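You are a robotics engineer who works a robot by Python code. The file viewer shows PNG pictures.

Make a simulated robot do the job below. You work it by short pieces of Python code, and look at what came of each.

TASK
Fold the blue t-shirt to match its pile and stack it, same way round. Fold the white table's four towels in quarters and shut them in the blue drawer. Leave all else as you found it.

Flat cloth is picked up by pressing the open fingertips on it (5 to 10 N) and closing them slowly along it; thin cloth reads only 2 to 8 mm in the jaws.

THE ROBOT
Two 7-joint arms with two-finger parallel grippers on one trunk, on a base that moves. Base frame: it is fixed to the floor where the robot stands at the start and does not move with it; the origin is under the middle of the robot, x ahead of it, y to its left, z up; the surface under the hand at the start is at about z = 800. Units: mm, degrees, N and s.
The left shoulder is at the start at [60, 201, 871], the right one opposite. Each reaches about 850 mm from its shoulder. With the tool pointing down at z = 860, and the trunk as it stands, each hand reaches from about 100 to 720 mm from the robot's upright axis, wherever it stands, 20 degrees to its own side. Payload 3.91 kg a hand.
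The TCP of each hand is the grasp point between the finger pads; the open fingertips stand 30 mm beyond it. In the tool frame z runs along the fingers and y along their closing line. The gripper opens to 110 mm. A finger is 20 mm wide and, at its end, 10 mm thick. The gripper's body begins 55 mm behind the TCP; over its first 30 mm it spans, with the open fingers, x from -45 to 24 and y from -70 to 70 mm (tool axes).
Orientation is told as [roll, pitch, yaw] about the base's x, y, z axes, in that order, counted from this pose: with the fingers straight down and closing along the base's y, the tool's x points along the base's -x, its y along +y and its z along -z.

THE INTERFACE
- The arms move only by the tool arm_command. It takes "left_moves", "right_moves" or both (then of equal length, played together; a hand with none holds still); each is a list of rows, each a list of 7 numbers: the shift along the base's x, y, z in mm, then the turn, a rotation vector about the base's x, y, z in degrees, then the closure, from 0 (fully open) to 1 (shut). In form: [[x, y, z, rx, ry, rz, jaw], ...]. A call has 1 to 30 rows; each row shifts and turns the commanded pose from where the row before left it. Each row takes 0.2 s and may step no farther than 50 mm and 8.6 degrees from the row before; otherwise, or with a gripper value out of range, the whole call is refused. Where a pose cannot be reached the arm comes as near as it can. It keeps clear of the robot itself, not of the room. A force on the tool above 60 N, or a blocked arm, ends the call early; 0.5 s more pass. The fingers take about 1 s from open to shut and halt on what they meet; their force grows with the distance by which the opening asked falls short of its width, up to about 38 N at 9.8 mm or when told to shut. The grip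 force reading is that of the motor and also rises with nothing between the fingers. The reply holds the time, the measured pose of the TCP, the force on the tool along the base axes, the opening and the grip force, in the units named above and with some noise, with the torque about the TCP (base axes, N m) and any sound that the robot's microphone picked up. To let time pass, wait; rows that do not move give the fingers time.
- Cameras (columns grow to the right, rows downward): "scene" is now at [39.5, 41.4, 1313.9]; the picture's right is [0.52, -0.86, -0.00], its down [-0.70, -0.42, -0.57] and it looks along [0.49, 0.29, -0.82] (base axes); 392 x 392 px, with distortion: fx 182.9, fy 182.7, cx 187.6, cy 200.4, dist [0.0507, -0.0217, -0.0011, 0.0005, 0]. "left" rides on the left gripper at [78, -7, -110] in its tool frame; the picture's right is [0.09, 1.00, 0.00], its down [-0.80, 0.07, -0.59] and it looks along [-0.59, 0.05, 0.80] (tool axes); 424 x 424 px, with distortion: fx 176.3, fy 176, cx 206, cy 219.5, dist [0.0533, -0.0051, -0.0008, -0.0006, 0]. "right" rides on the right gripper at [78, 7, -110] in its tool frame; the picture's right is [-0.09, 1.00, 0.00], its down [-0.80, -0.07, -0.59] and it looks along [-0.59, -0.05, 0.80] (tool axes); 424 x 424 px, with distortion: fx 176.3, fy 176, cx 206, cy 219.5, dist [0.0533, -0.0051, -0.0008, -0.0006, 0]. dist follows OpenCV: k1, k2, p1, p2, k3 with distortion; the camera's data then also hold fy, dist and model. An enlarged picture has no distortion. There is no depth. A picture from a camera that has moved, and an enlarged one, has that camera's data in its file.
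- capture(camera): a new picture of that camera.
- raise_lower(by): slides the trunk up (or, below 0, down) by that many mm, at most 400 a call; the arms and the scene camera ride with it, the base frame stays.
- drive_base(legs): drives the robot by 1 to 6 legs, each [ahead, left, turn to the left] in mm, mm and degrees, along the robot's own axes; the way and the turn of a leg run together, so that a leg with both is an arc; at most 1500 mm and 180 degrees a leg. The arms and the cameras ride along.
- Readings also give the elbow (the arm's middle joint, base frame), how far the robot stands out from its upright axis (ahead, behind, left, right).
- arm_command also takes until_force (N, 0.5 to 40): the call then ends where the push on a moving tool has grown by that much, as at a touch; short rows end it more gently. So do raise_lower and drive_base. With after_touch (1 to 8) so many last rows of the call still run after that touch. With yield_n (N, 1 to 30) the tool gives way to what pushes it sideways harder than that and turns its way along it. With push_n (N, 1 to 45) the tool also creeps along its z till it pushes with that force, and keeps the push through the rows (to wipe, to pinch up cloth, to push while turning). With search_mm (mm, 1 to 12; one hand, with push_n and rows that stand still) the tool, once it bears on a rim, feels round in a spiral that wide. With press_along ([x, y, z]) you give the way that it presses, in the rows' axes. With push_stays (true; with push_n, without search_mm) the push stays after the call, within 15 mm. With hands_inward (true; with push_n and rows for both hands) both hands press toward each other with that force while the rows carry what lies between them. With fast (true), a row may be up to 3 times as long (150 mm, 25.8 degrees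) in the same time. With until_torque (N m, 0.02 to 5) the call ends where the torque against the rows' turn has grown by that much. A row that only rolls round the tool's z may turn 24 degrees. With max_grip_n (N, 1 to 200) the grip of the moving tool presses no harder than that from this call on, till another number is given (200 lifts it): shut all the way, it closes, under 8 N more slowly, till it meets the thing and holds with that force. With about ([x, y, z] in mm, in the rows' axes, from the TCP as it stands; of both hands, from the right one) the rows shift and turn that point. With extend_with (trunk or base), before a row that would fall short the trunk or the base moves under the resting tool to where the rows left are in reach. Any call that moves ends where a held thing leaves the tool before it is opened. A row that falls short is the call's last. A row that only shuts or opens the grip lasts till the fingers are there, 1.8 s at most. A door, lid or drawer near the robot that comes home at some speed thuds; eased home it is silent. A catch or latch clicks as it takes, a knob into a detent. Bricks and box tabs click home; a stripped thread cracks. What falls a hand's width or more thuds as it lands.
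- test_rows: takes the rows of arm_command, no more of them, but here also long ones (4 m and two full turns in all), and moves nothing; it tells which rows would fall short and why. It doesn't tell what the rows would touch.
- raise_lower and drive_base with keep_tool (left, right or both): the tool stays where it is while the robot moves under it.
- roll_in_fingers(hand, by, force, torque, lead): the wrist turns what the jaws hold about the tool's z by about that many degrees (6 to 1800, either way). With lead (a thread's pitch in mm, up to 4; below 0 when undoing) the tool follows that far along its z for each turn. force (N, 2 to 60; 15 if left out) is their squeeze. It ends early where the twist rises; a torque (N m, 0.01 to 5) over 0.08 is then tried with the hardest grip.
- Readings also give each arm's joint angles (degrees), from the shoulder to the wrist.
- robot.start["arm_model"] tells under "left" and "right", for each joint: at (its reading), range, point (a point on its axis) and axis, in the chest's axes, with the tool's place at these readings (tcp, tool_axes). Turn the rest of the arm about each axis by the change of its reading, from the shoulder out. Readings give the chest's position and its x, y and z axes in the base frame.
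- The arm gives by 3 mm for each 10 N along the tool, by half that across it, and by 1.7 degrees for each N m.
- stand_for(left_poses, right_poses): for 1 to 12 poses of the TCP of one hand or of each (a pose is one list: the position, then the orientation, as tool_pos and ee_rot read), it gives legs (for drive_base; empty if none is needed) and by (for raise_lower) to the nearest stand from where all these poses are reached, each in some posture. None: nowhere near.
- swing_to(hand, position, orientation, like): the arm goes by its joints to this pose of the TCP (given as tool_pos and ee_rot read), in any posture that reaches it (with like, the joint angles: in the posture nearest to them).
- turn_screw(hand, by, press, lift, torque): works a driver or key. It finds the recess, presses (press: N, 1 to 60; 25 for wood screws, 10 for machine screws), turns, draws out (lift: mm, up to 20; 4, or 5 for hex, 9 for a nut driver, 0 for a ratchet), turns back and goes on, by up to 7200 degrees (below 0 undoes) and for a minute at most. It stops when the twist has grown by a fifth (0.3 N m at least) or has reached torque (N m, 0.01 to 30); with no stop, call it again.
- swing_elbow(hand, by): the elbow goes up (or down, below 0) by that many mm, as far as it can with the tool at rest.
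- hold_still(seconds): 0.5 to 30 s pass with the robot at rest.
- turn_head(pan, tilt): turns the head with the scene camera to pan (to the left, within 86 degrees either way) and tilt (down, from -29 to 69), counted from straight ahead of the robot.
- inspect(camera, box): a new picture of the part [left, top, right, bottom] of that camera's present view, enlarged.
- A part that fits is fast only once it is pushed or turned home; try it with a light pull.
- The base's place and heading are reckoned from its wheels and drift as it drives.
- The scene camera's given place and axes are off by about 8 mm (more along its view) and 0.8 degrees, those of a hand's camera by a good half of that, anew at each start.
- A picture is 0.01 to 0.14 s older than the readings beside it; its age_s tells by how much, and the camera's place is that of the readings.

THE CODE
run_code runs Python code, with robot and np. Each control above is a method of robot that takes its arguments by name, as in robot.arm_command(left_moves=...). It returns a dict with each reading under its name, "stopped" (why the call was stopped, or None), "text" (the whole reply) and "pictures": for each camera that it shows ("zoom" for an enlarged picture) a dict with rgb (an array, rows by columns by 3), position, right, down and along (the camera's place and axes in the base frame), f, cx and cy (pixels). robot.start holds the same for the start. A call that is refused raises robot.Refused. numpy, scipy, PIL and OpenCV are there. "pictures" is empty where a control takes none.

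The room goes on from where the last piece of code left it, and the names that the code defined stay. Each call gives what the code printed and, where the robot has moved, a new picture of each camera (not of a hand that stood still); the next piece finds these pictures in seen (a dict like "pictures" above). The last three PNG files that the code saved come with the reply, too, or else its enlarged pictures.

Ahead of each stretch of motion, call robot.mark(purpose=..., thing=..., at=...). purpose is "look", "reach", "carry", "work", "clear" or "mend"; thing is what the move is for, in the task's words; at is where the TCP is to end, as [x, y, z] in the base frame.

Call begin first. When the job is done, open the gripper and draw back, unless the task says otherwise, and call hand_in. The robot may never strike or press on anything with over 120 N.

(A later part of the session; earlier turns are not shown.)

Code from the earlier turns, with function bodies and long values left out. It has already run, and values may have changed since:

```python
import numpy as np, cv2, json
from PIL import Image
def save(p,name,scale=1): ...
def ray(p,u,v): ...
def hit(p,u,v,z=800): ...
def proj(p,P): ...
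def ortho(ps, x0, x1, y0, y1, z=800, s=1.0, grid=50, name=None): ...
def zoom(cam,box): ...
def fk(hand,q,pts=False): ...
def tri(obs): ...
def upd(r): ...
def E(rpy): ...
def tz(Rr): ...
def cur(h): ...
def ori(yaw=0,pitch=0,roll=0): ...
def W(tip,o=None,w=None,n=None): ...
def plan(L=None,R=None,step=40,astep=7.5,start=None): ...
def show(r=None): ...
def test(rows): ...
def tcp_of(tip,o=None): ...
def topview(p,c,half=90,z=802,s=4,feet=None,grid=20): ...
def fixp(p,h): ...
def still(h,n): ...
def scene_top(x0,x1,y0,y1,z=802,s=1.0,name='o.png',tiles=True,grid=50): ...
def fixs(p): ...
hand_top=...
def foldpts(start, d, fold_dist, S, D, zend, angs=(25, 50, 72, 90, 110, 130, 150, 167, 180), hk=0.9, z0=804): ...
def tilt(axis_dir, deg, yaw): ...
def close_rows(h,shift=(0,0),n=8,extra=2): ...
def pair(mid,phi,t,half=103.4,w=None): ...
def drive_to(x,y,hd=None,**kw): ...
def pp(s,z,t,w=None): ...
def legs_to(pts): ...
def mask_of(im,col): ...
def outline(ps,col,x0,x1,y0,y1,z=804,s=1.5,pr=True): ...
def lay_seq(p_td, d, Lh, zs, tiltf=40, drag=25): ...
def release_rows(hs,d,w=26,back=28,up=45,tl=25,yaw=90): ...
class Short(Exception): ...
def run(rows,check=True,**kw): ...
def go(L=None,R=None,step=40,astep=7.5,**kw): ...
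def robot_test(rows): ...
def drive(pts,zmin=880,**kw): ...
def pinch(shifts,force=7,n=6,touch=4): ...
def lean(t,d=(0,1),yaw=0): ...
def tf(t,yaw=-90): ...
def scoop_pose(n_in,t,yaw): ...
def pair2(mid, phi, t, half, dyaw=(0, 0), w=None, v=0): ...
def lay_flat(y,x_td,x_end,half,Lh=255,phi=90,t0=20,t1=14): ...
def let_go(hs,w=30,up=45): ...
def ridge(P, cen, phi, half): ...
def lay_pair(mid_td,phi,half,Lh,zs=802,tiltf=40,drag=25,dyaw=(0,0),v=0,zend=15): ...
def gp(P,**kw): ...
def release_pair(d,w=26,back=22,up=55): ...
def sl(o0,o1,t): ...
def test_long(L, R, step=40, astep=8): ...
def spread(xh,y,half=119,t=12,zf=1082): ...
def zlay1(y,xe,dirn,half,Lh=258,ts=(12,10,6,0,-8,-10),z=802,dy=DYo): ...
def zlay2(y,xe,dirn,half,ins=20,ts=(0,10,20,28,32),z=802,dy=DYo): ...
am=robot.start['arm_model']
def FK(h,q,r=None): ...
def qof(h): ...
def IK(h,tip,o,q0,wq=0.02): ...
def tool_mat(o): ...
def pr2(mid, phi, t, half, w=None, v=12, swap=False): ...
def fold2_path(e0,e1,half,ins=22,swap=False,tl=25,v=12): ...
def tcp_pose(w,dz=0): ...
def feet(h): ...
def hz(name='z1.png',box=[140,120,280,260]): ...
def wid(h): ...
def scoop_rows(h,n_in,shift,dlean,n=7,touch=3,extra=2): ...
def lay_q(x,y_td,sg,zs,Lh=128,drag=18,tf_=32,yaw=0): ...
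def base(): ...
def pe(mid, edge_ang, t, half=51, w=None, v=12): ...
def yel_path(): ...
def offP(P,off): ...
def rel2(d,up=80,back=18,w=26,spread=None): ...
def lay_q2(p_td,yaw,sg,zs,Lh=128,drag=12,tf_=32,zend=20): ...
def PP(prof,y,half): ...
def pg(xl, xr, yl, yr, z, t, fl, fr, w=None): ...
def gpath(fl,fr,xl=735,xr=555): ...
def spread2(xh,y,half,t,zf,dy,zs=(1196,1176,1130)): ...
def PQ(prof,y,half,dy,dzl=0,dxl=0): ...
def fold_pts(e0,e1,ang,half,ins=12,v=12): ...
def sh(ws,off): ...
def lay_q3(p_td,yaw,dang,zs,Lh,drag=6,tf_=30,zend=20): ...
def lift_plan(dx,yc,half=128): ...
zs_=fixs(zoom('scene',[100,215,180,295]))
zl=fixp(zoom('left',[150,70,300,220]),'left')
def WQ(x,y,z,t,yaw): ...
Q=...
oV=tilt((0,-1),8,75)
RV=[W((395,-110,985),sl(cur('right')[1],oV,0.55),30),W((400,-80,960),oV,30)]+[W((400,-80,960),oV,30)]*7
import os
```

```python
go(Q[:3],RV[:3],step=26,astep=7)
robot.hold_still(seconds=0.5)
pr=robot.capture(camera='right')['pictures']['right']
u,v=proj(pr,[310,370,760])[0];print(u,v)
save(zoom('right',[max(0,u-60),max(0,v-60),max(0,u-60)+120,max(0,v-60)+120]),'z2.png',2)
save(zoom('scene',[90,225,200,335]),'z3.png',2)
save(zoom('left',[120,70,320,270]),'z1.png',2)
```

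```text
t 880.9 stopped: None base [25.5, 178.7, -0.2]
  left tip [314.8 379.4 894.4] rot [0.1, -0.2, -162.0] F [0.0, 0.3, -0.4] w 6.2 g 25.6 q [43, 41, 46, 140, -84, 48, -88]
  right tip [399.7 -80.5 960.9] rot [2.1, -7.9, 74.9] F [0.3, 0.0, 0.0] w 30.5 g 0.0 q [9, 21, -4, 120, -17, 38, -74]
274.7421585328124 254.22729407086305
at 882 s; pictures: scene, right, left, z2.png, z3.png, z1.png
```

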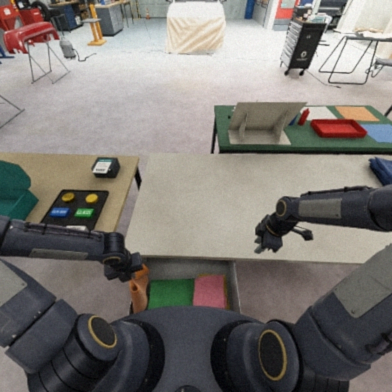

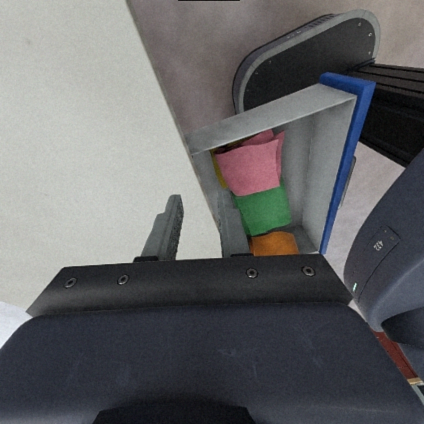

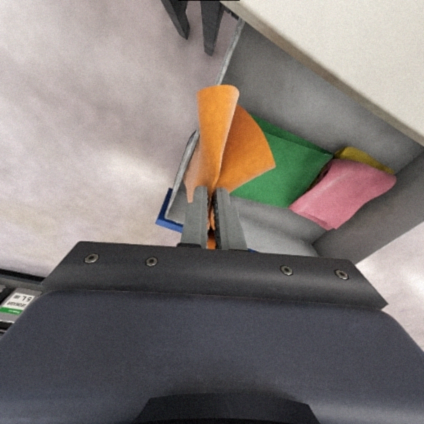

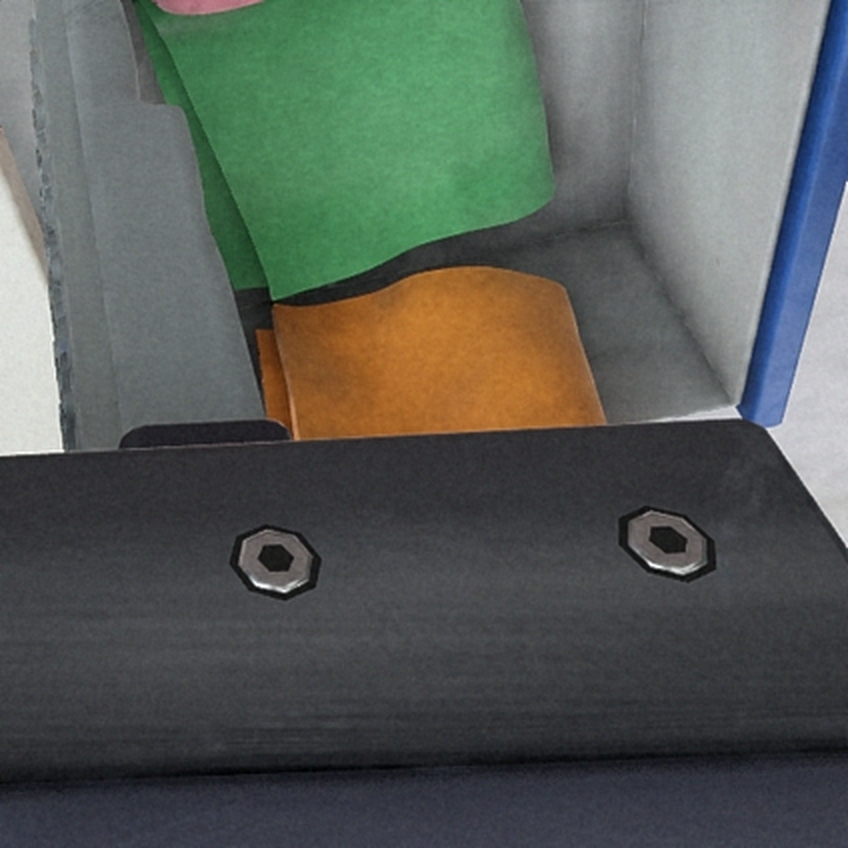

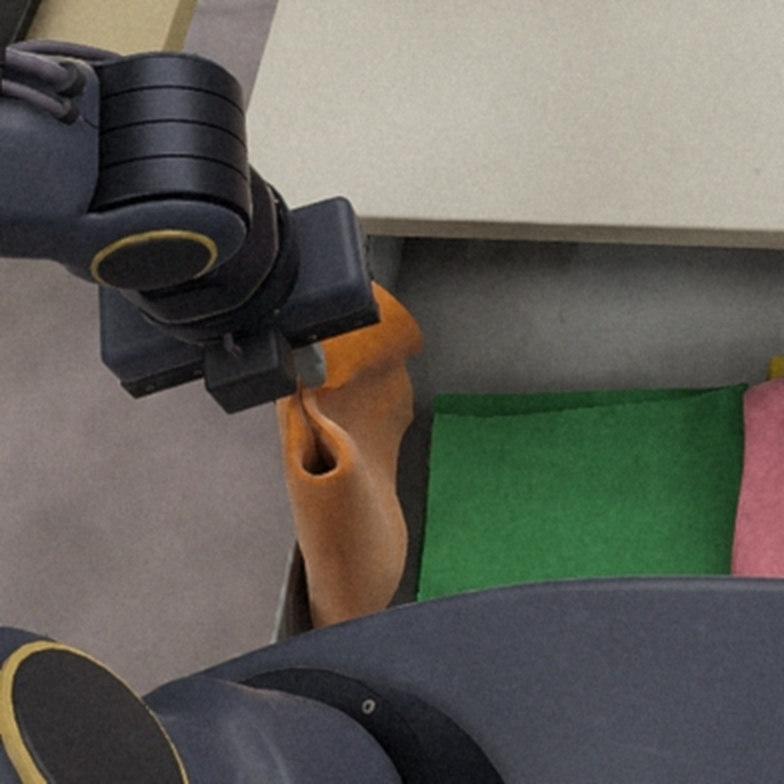

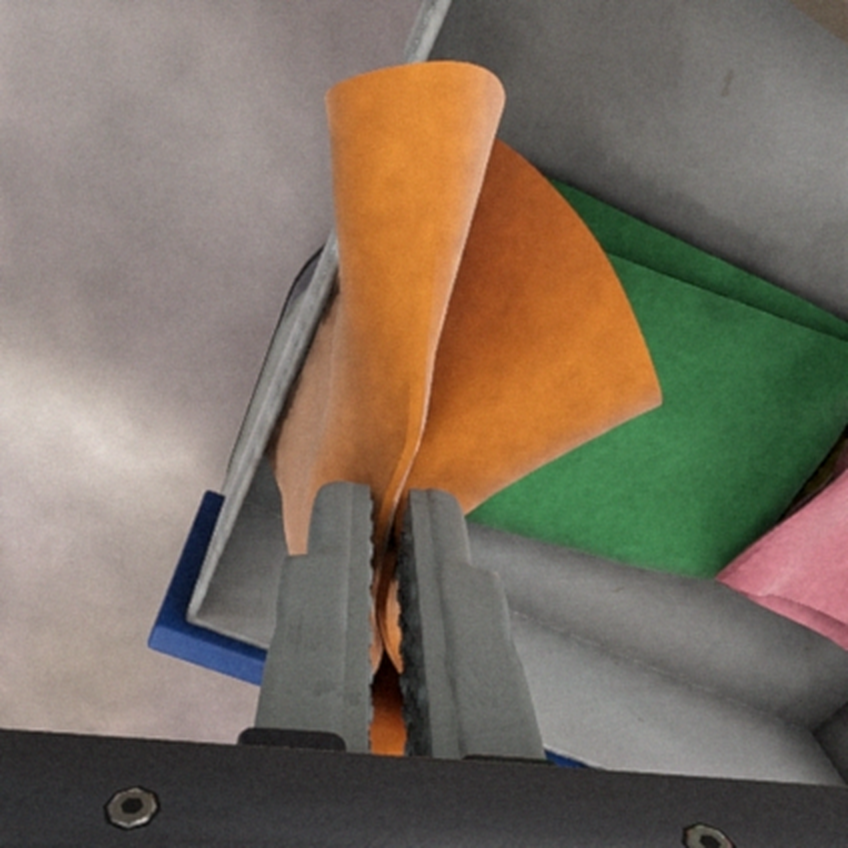

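```python
zr=fixp(zoom('right',[214,194,334,314]),'right');zs_=fixs(zoom('scene',[90,225,200,335]))
print(tri([(zr,274/2,305/2),(zs_,412/2,420/2)]))
print(tri([(zr,272/2,300/2),(zs_,433/2,413/2)]),'green top corner')
print(tri([(zr,470/2,265/2),(zs_,405/2,555/2)]),'bulge')
for z in (660,675,690): print(z,hit(zr,257/2,330/2,z).round(),hit(zr,566/2,285/2,z).round())
```

```text
(array([357. , 362.7, 668.5]), [array([ 1.2, -1. ]), array([-0.3, -1.2])])
(array([358.2, 347.3, 677.4]), [array([ 0.7, -0.6]), array([-0.2, -0.6])]) green top corner
(array([267.2, 350.6, 687.1]), [array([-3.5,  2.7]), array([0.9, 3.6])]) bulge
660 [371. 392. 660.] [209. 421. 660.]
675 [370. 372. 675.] [215. 400. 675.]
690 [370. 352. 690.] [220. 379. 690.]
at 882 s; pictures: 1334_zoom.png, 1335_zoom.png
```

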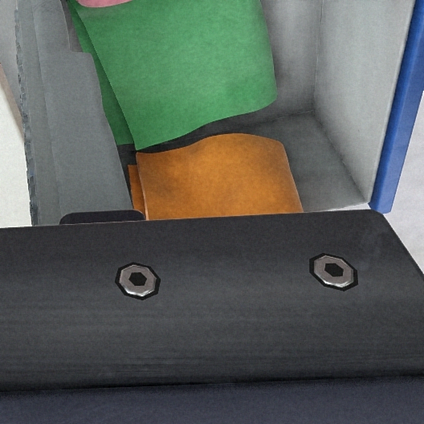

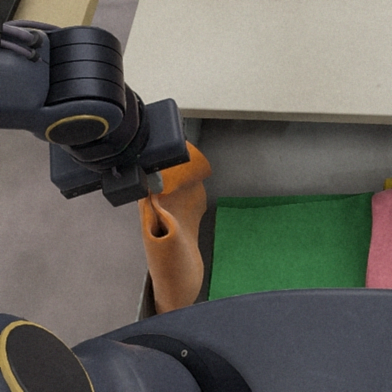

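```python
Q2=[WQ(314,355,886,5,-164),WQ(314,333,872,9,-167),WQ(313,284,840,12,-173),WQ(311,240,799,16,-178)]
go(Q2,None,step=20,astep=6)
save(zoom('right',[204,164,334,294]),'z2.png',2)
save(zoom('scene',[90,225,200,335]),'z3.png',2)
hand_top((310,290),None,half=130,z=680,s=3)
```

```text
t 885.3 stopped: None base [25.5, 178.7, -0.2]
  left tip [310.9 240.6 799. ] rot [-16.2, 0.8, -178.2] F [0.2, 0.5, 0.0] w 6.2 g 25.3 q [1, 79, 34, 121, -93, 70, -65]
  right tip [399.7 -81.2 960.8] rot [2.1, -7.9, 74.8] F [0.3, -0.2, 0.0] w 30.5 g 0.1 q [9, 21, -4, 120, -17, 38, -74]
at 885 s; pictures: scene, left, z2.png, z3.png, o1.png
```

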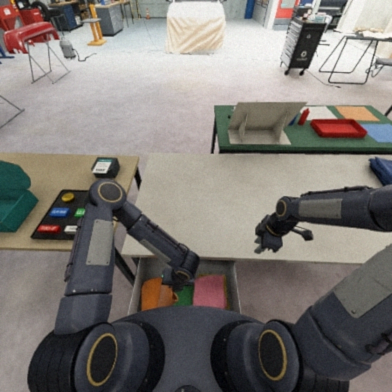

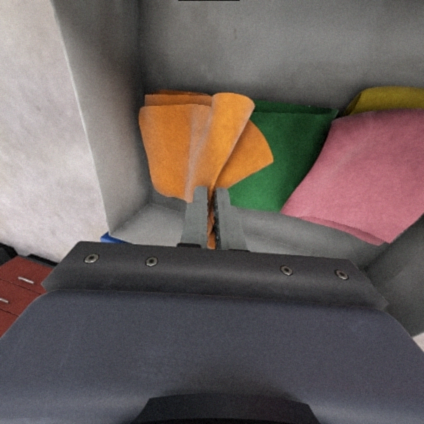

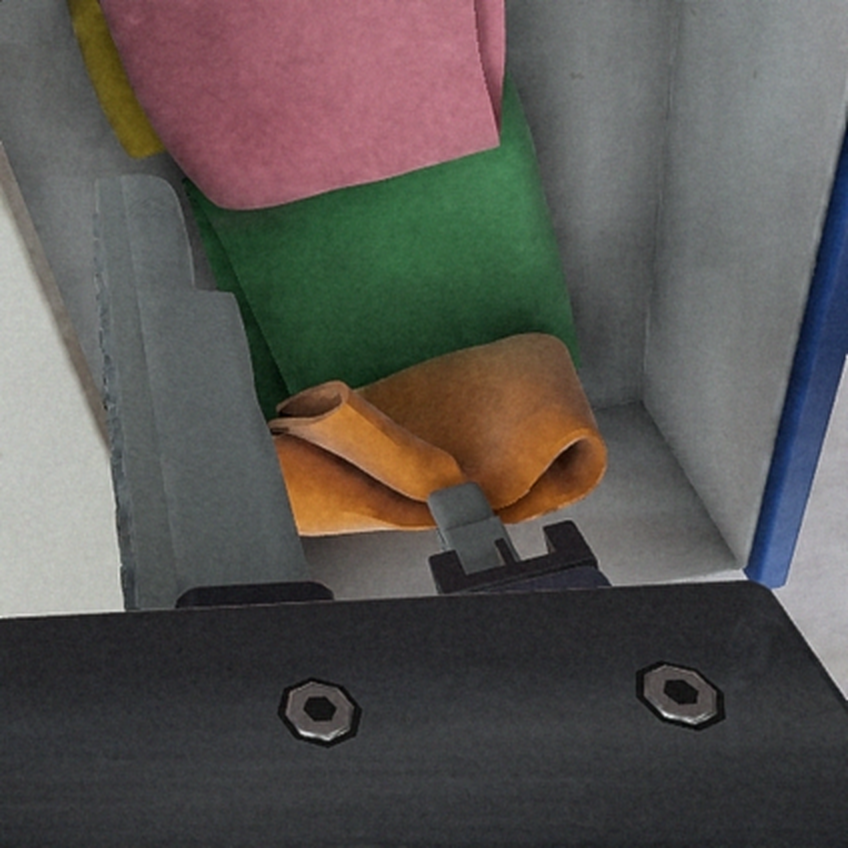

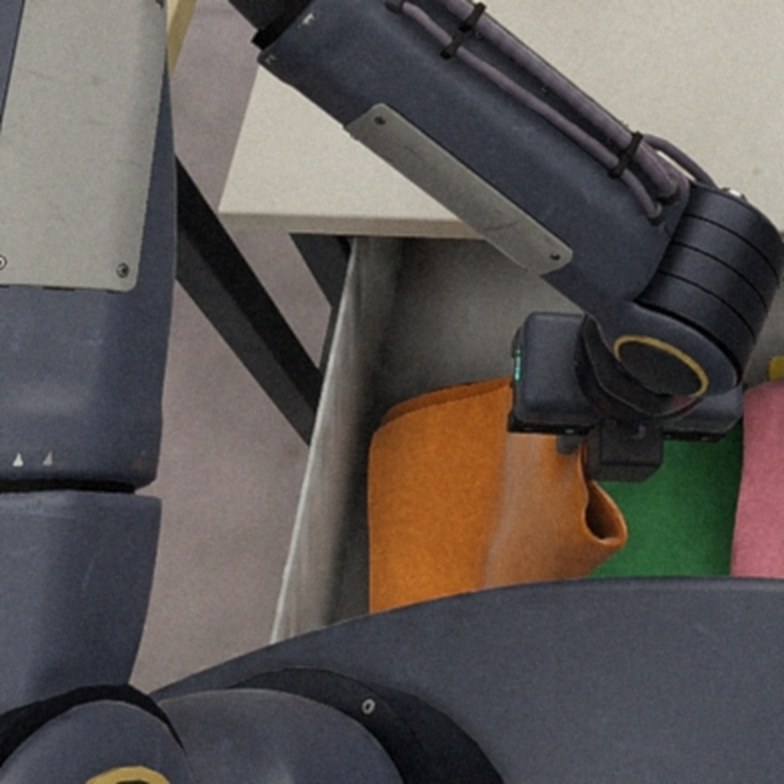

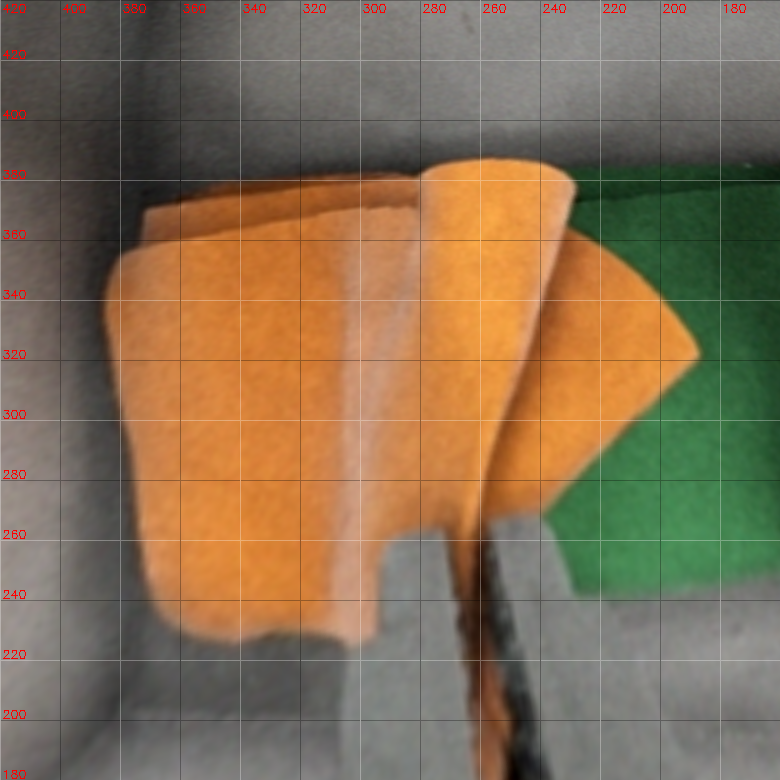

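```python
go([WQ(309,186,746,21,-180),WQ(308,152,712,25,-180)],None,step=16,astep=6)
save(zoom('right',[194,134,334,274]),'z2.png',2)
save(zoom('scene',[110,235,220,345]),'z3.png',2)
hand_top((310,260),None,half=150,z=685,s=2.7)
```

```text
t 887.5 stopped: None base [25.5, 178.7, -0.2]
  left tip [307.7 151.8 711.9] rot [-24.8, 0.1, -179.7] F [-0.1, 0.6, -0.1] w 6.0 g 25.5 q [-14, 100, 32, 93, -88, 75, -69]
  right tip [399.7 -81.7 960.7] rot [2.1, -7.9, 74.8] F [0.1, -0.2, 0.2] w 30.5 g 0.1 q [9, 21, -4, 120, -17, 38, -74]
at 888 s; pictures: scene, left, z2.png, z3.png, o1.png
```

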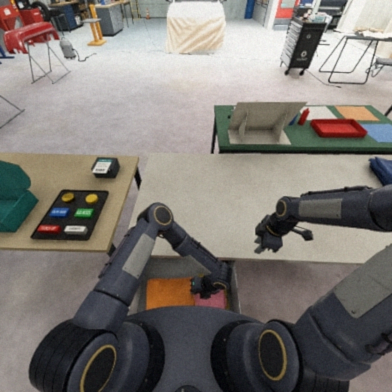

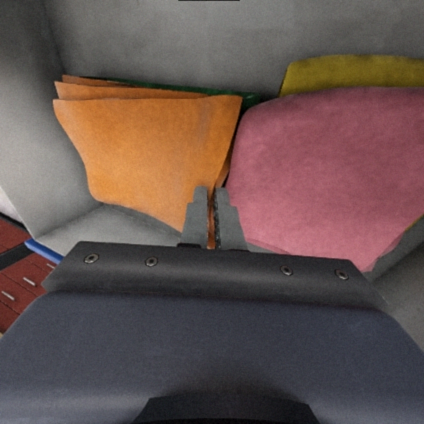

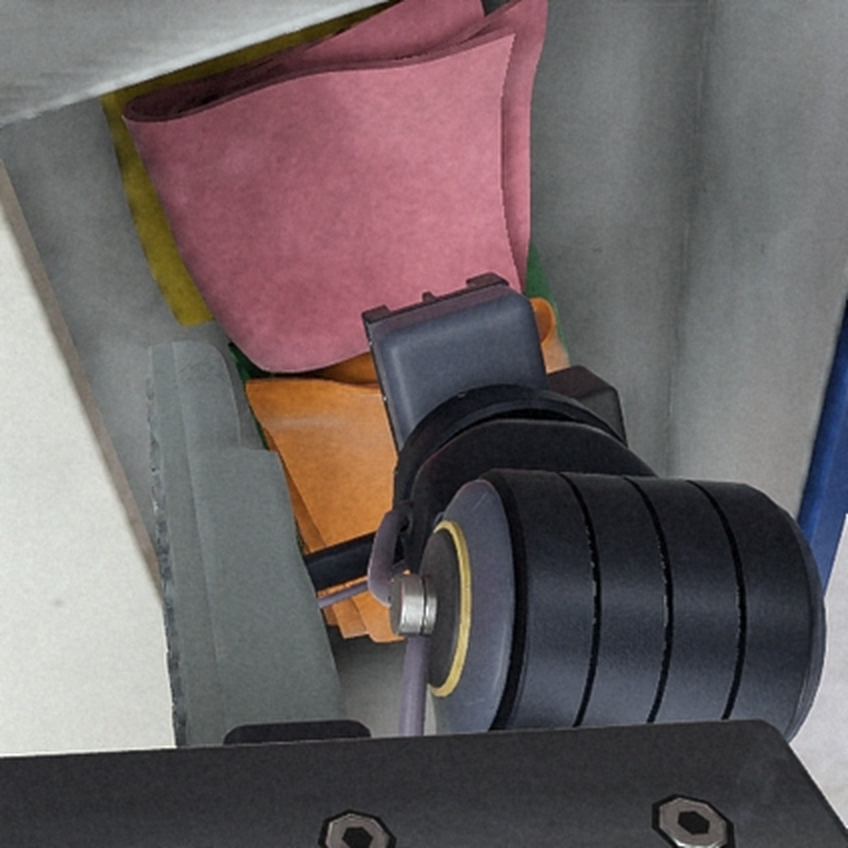

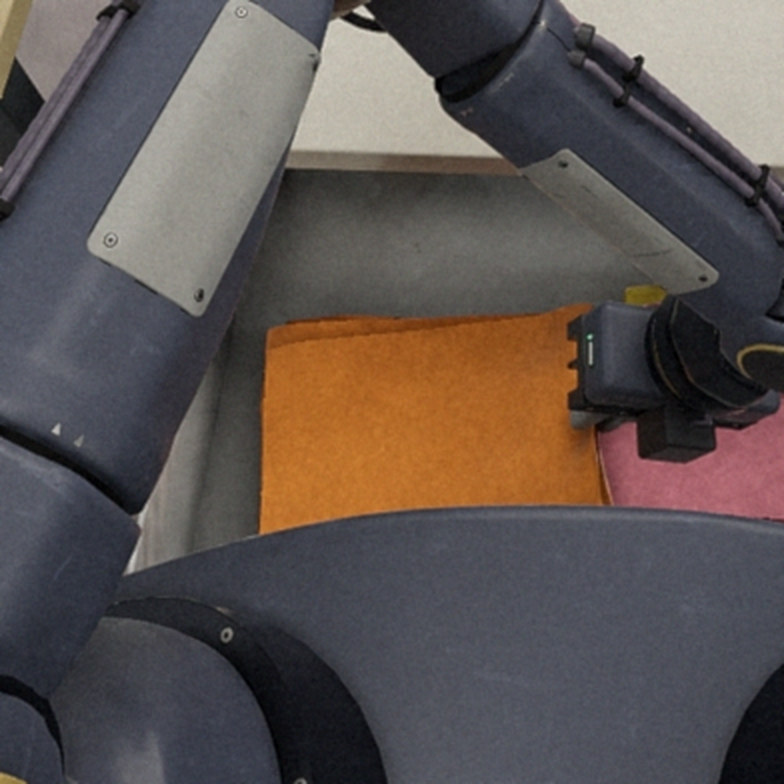

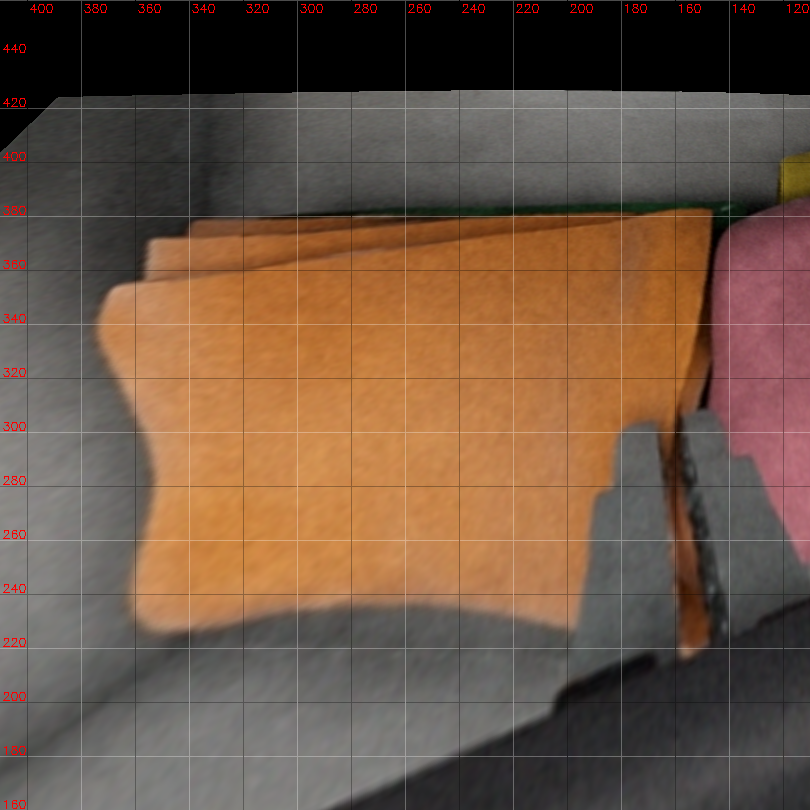

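```python
save(zoom('left',[180,80,300,200]),'z1.png',2)
save(zoom('right',[225,175,275,225]),'z2.png',2)
save(zoom('left',[40,60,120,140]),'z3.png',2)
```

```text
at 888 s; pictures: z1.png, z2.png, z3.png
```

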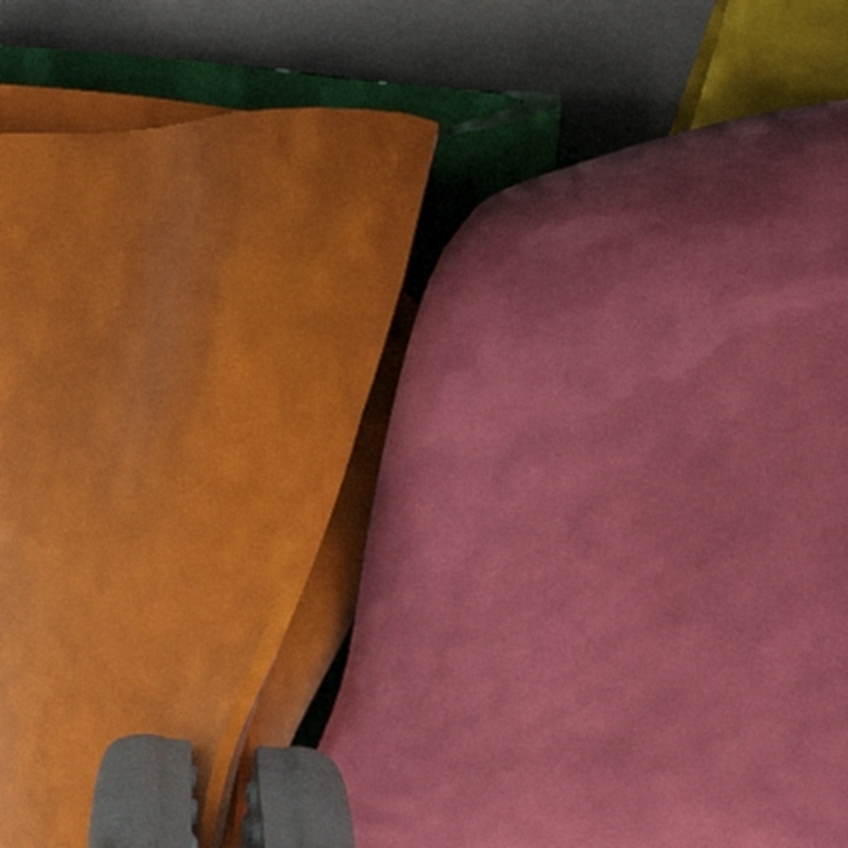

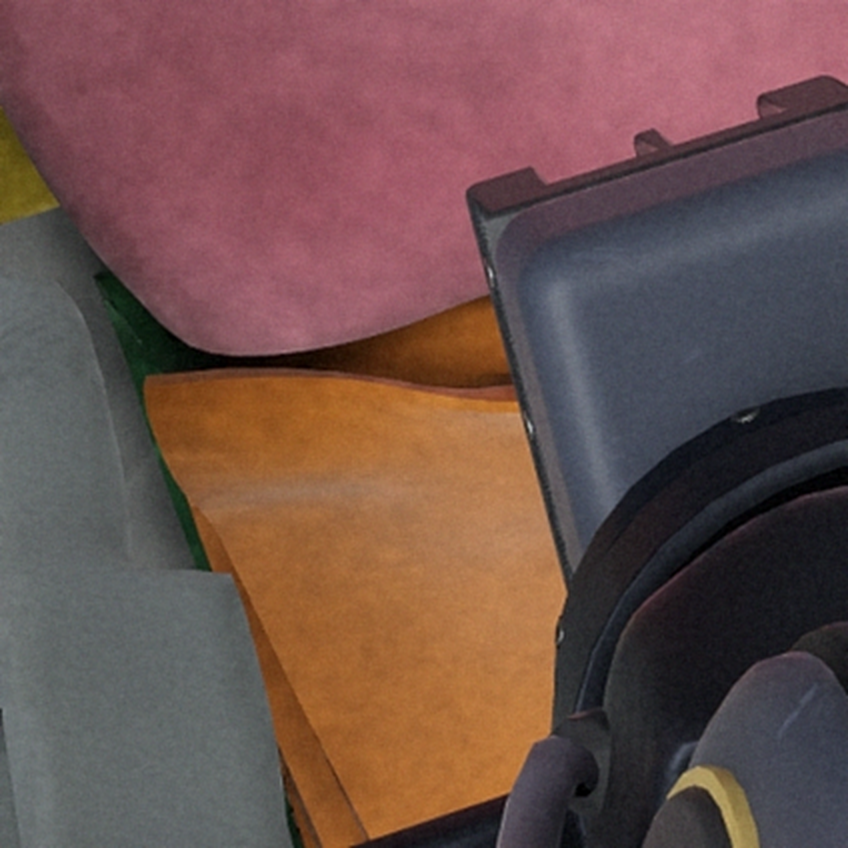

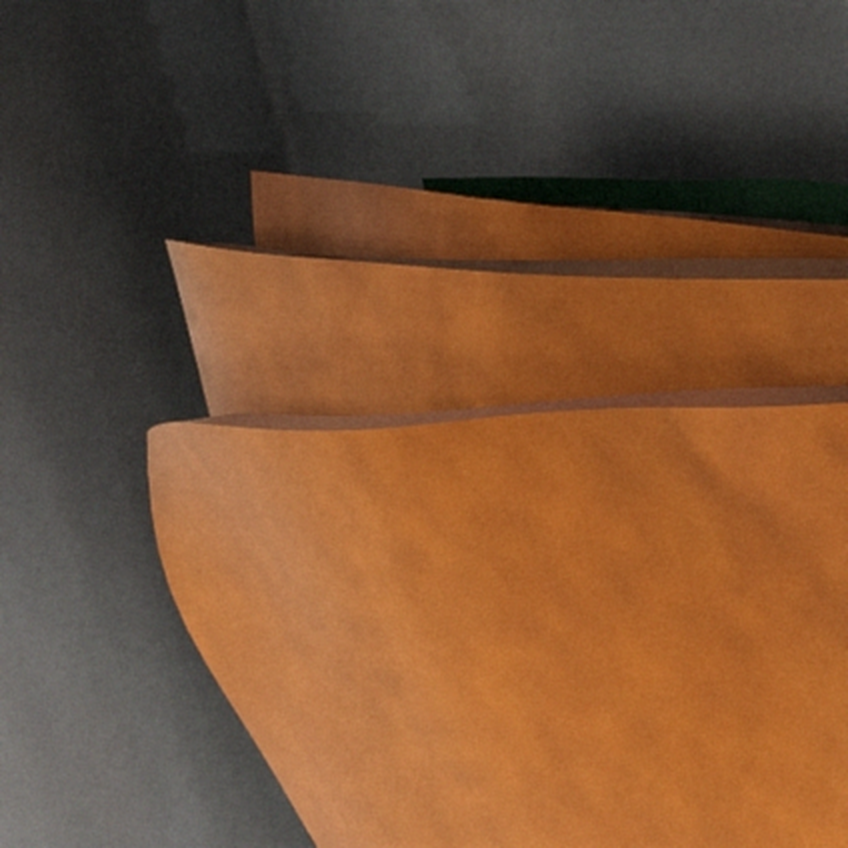

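```python
p,o=cur('left')
robot.mark(purpose='clear',thing='orange towel',at=[312,215,930])
go([W(p+[0,0,1.2],None,15),W(p+[0,0,3],None,26),W(p+[0,0,5],None,26),W(p+[0,-4,22],tilt((0,-1),21,-180),26,n=2),W(p+[0,2,80],tilt((0,-1),10,-180),30),W((312,215,900),ori(-180),30)],None,step=30,astep=7)
hand_top((310,190),None,half=225,z=685,s=2)
save(zoom('right',[194,124,324,254]),'z2.png',2)
save(zoom('scene',[130,245,240,355]),'z3.png',2)
```

```text
t 890.8 stopped: None base [25.5, 178.7, -0.2]
  left tip [312.3 215.6 900.2] rot [-0.1, 0.1, 179.7] F [-0.1, 0.2, 0.0] w 30.0 g 0.1 q [12, 63, 53, 130, -84, 65, -75]
  right tip [399.9 -81.1 960.8] rot [2.1, -7.9, 74.8] F [0.4, -0.4, -0.1] w 30.5 g 0.0 q [9, 21, -4, 120, -17, 38, -74]
at 891 s; pictures: scene, left, o1.png, z2.png, z3.png
```

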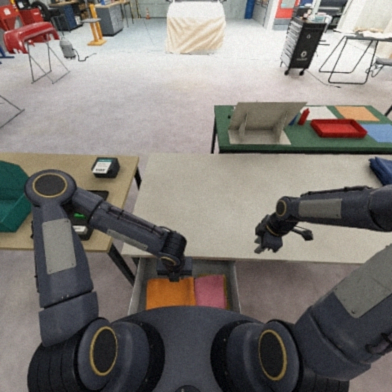

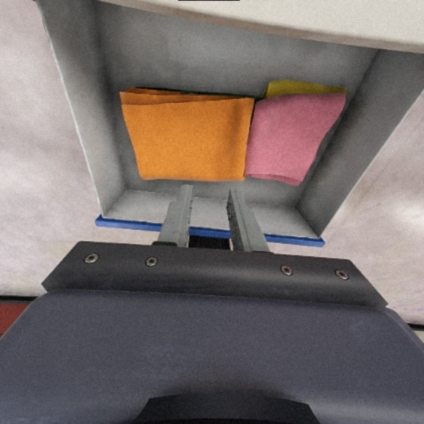

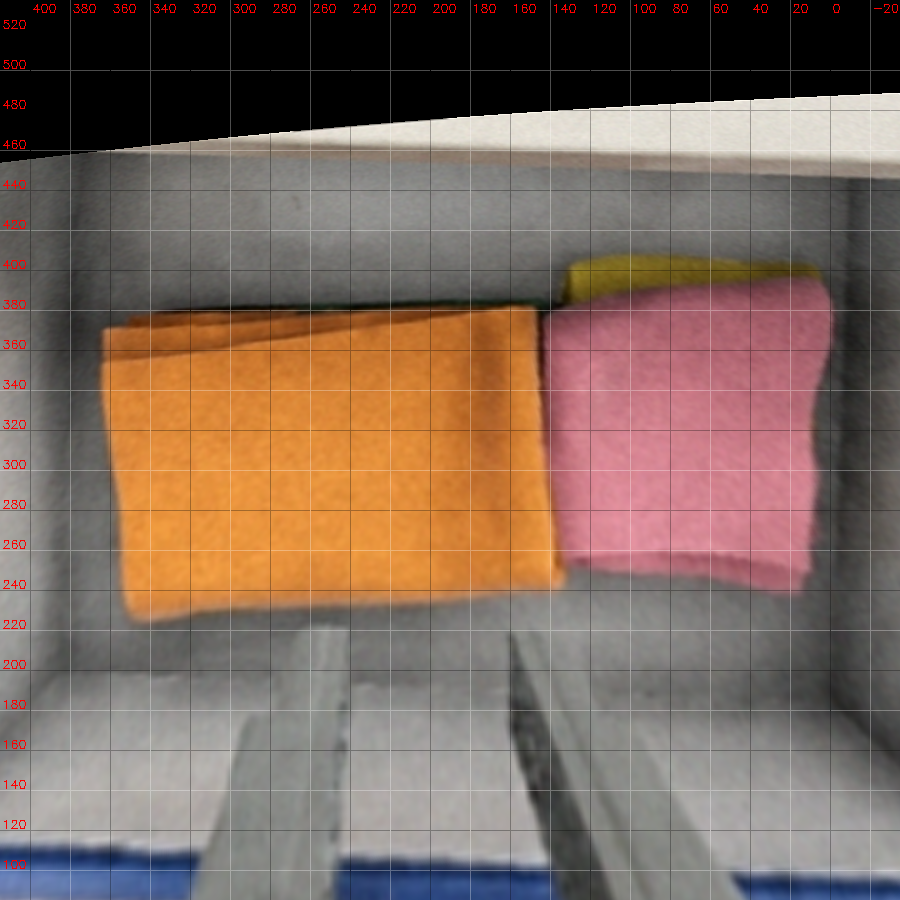

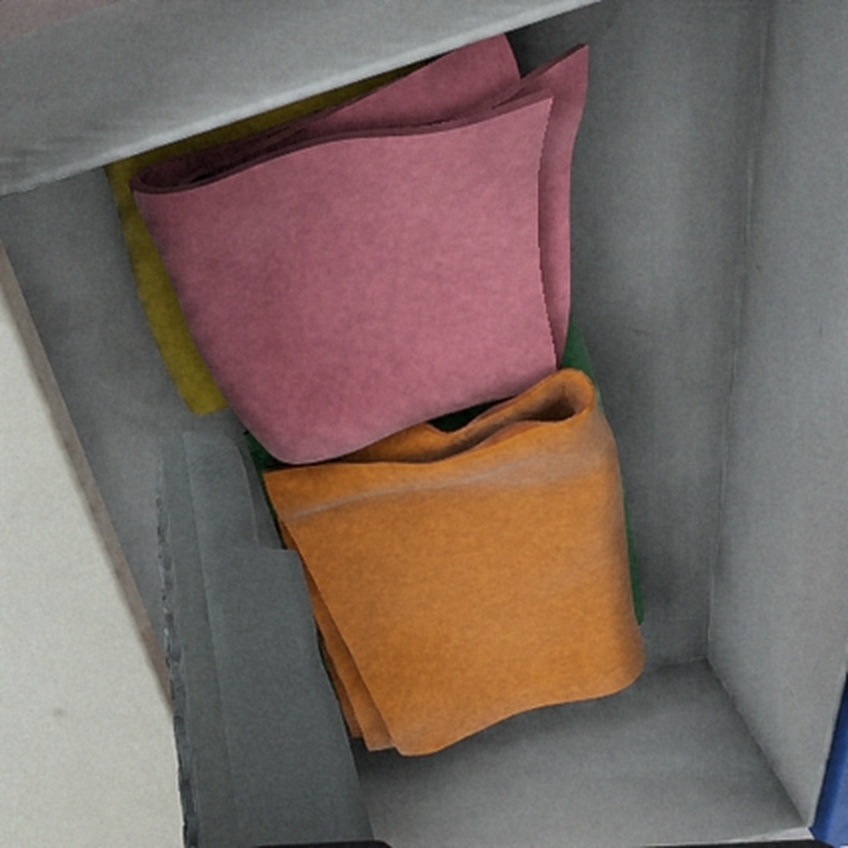

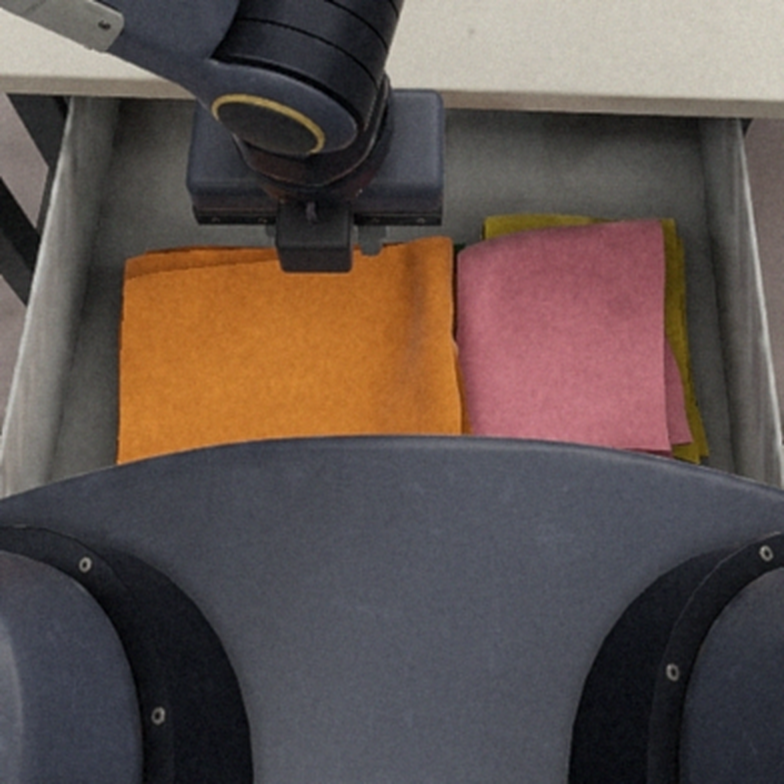

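```python
zr=fixp(zoom('right',[228,160,298,230]),'right');zl=fixp(zoom('left',[190,85,300,195]),'left');zs_=fixs(zoom('scene',[165,265,220,320]))
save(zr,'z2.png',2);save(zl,'z1.png',2);save(zs_,'z3.png',2)
```

```text
at 891 s; pictures: z2.png, z1.png, z3.png
```

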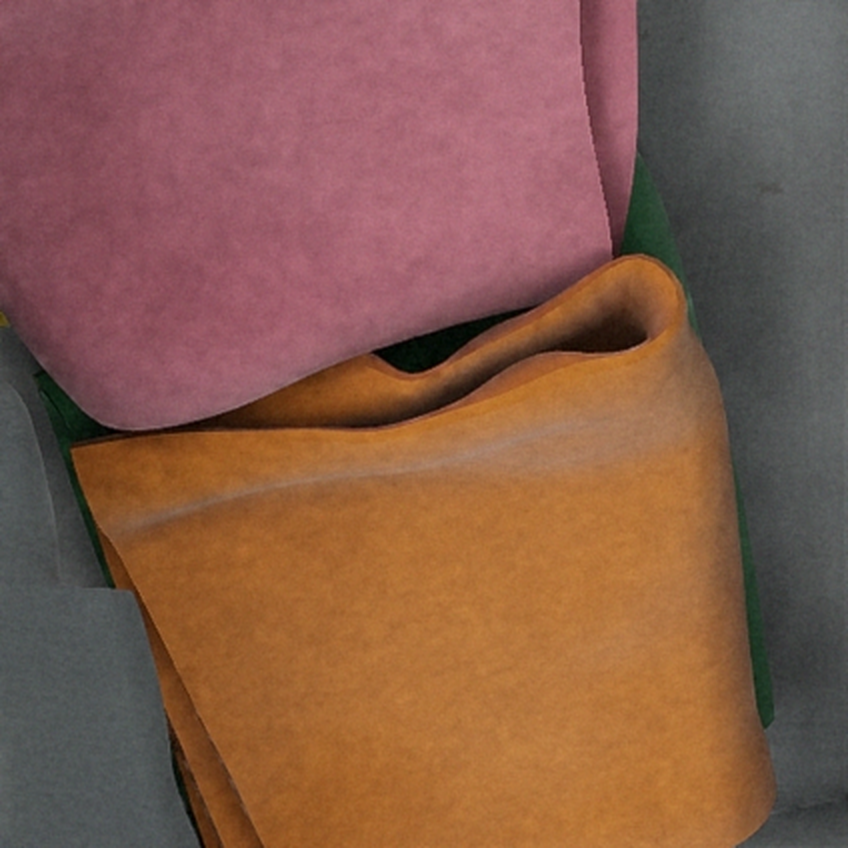

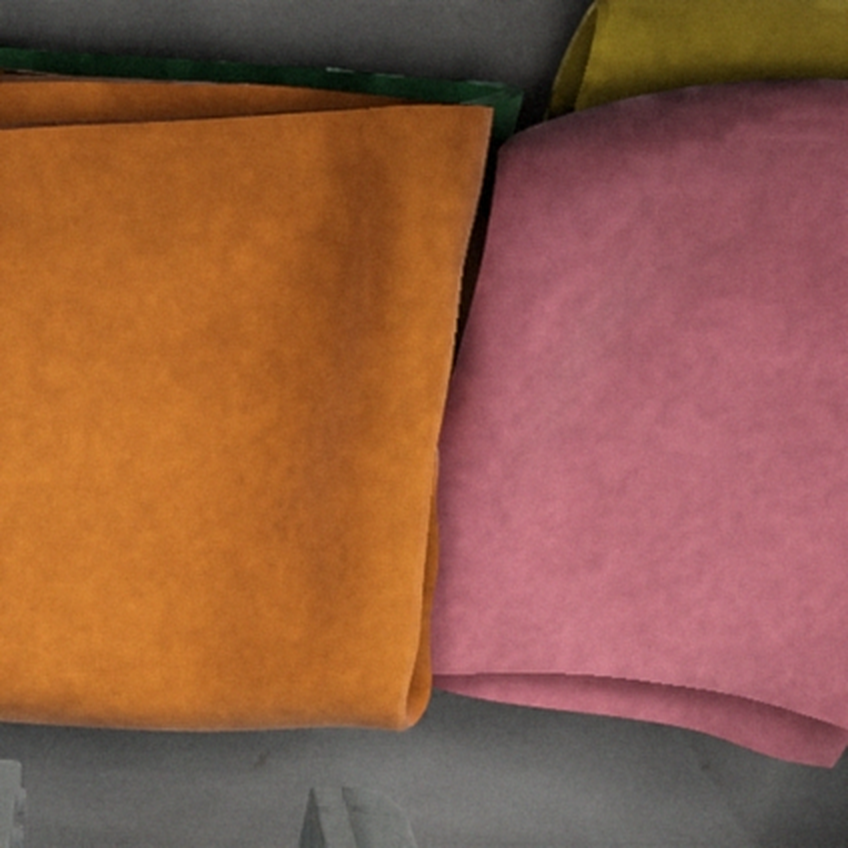

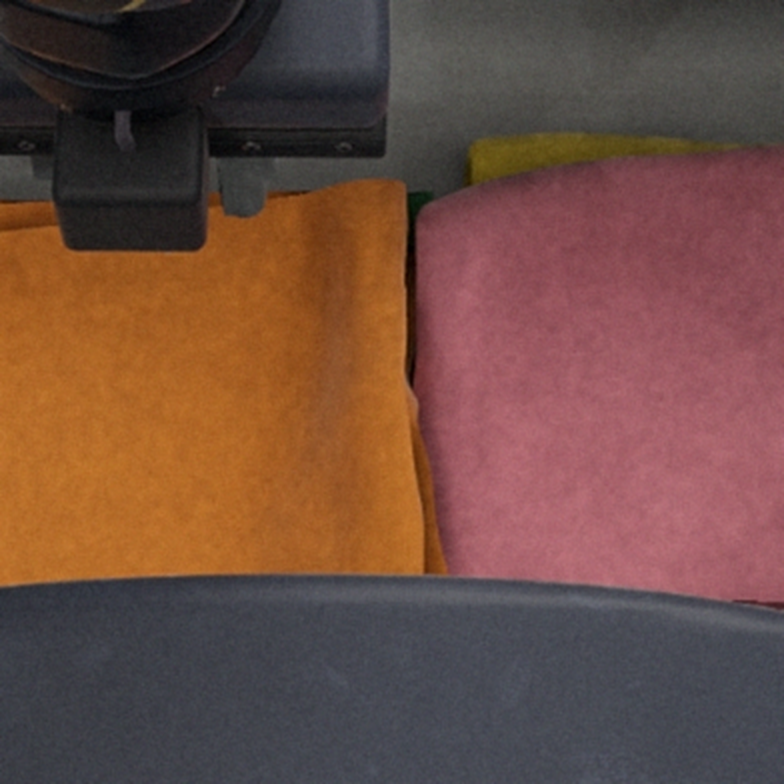

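```python
print(tri([(zr,72/2,447/2),(zl,492/2,107/2),(zs_,404/2,182/2)]))
print(tri([(zr,655/2,335/2),(zl,407/2,715/2)]))
print(tri([(zr,540/2,355/2),(zl,419/2,600/2)]))
print(tri([(zr,420/2,376/2),(zs_,412/2,392/2)]))
zr2=fixp(zoom('right',[235,215,285,255]),'right');zl2=fixp(zoom('left',[105,75,165,135]),'left');zs2=fixs(zoom('scene',[138,268,168,298]))
ims=[cv2.resize(np.asarray(z['rgb']).astype(np.uint8),(424,424)) for z in (zr2,zl2,zs2)]
print([z['rgb'].shape for z in (zr2,zl2,zs2)])
Image.fromarray(np.hstack(ims)).save('z1.png')
```

```text
(array([378.6, 145.8, 682.6]), [array([-2.8, -1.3]), array([-1. ,  7.1]), array([-1.4, -2.6])])
(array([253.3, 142.5, 710.4]), [array([-0.8, -0.1]), array([-0.1,  0.6])])
(array([277.8, 143.9, 703. ]), [array([-6.6,  0.3]), array([-1.2,  5.6])])
(array([303.6, 143.1, 702.4]), [array([-6.4,  5.7]), array([2.5, 5.8])])
[(424, 424, 3), (424, 424, 3), (392, 392, 3)]
at 891 s; pictures: z1.png
```

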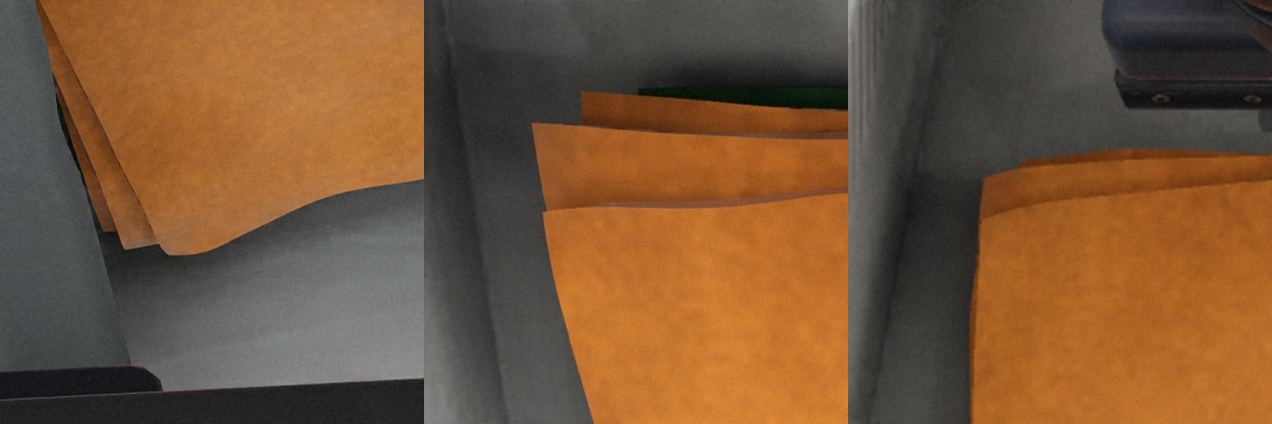

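```python
b0=np.array(base()[:2])
def rel_test(h,bs,yaw,tl=52):
    off=np.array([*(b0-np.array(bs)),0.])
    o=tilt((-1,0),tl,yaw);z_=tz(o)
    p0=np.array((116,182,708.));p1=np.array((418,171,708.))
    ws=[W(np.array((60,182,860))+off,tilt((-1,0),22,yaw),32),W(p0-z_*55+[8,0,12]+off,tilt((-1,0),tl-6,yaw),32),W(p0+off,o,32),W(p1+off,o),W(p1-z_*70+off,o),W(np.array((250,200,880))+off,tilt((-1,0),20,yaw))]
    rows=plan(ws if h=='left' else None,ws if h=='right' else None,45,8)
    print(h,bs,yaw,len(rows[h]),test_long(ws if h=='left' else None,ws if h=='right' else None)[:420])
    print('   ',[IK(h,w['tip'],w['o'],np.array(qof(h),float))[:2] for w in (ws[2],ws[3])])
rel_test('left',(-305,100),-90);rel_test('left',(-320,100),-90);rel_test('right',(-305,260),90);rel_test('left',(-305,110),90)
print(am['left']['range'])
```

```text
left (-305, 100) -90 30 left hand would fall short: row 2 (row 2: the arm would meet the robot's body; short by 20.0 mm and 4.0 degrees; another posture of the arm reaches the last pose; with extend_with the robot looks for a place from which the rows are in reach)
    [(array([ -10.,   99.,   -5.,  113., -162.,   83.,   82.]), np.float64(0.1)), (array([  18.,  104.,   38.,   57., -162.,   39.,   14.]), np.float64(0.1))]
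left (-320, 100) -90 30 every row is in reach
    [(array([ -10.,   98.,   -6.,  111., -162.,   80.,   82.]), np.float64(0.1)), (array([  19.,  107.,   44.,   52., -162.,   37.,    7.]), np.float64(0.1))]
right (-305, 260) 90 23 right hand would fall short: row 2, 6 (row 2: the arm would meet the robot's body; short by 19.0 mm and 4.0 degrees; another posture of the arm reaches the last pose; with extend_with the robot looks for a place from which the rows are in reach)
    [(array([-23., 101., -10., 112.,  25., -77., -88.]), np.float64(0.0)), (array([-16., 100., -28.,  57.,  26., -22., -95.]), np.float64(0.0))]
left (-305, 110) 90 30 left hand would fall short: row 2 (row 2: the arm would meet the robot's body; short by 20.0 mm and 4.0 degrees; another posture of the arm reaches the last pose; with extend_with the robot looks for a place from which the rows are in reach)
    [(array([ -14.,   99.,   -5.,  112., -159.,   81.,  -96.]), np.float64(0.0)), (array([  -2.,   98.,    1.,   56., -150.,   31., -132.]), np.float64(0.0))]
[[-129.0, 129.0], [-84.0, 118.0], [-147.0, 147.0], [2.0, 152.0], [-164.0, 164.0], [-115.0, 115.0], [-172.0, 172.0]]
at 891 s; pictures: scene
```

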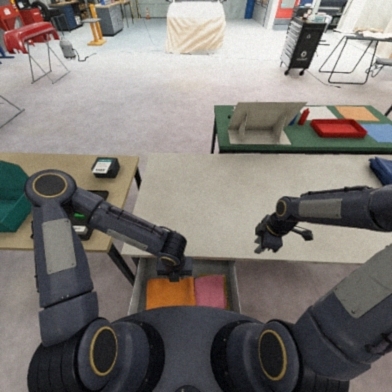

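```python
rel_test('left',(-345,100),-90)
robot.mark(purpose='reach',thing='blue drawer handle',at=[92,182,727])
drive([(-345,100,0)])
scene_top(0,520,-120,480,715,1.5)
save(robot.capture(camera='scene')['pictures']['scene'],'s.png',2)
```

```text
left (-345, 100) -90 30 every row is in reach
    [(array([ -11.,   96.,   -7.,  108., -162.,   75.,   82.]), np.float64(0.1)), (array([  18.,  112.,   55.,   42., -162.,   34.,   -6.]), np.float64(0.0))]
t 893.5 stopped: None base [-313.5, 95.8, 0.0]
  left tip [-34.4 133.5 900.2] rot [-0.1, 0.1, 179.9] F [-0.1, 0.3, 0.3] w 30.0 g 0.1 q [12, 63, 53, 130, -84, 65, -75]
  right tip [  54.1 -163.1  961.1] rot [2.1, -7.9, 75.0] F [0.3, -0.3, 0.1] w 30.5 g 0.1 q [9, 21, -4, 120, -17, 38, -74]
at 893 s; pictures: scene, right, left, o.png, s.png
```

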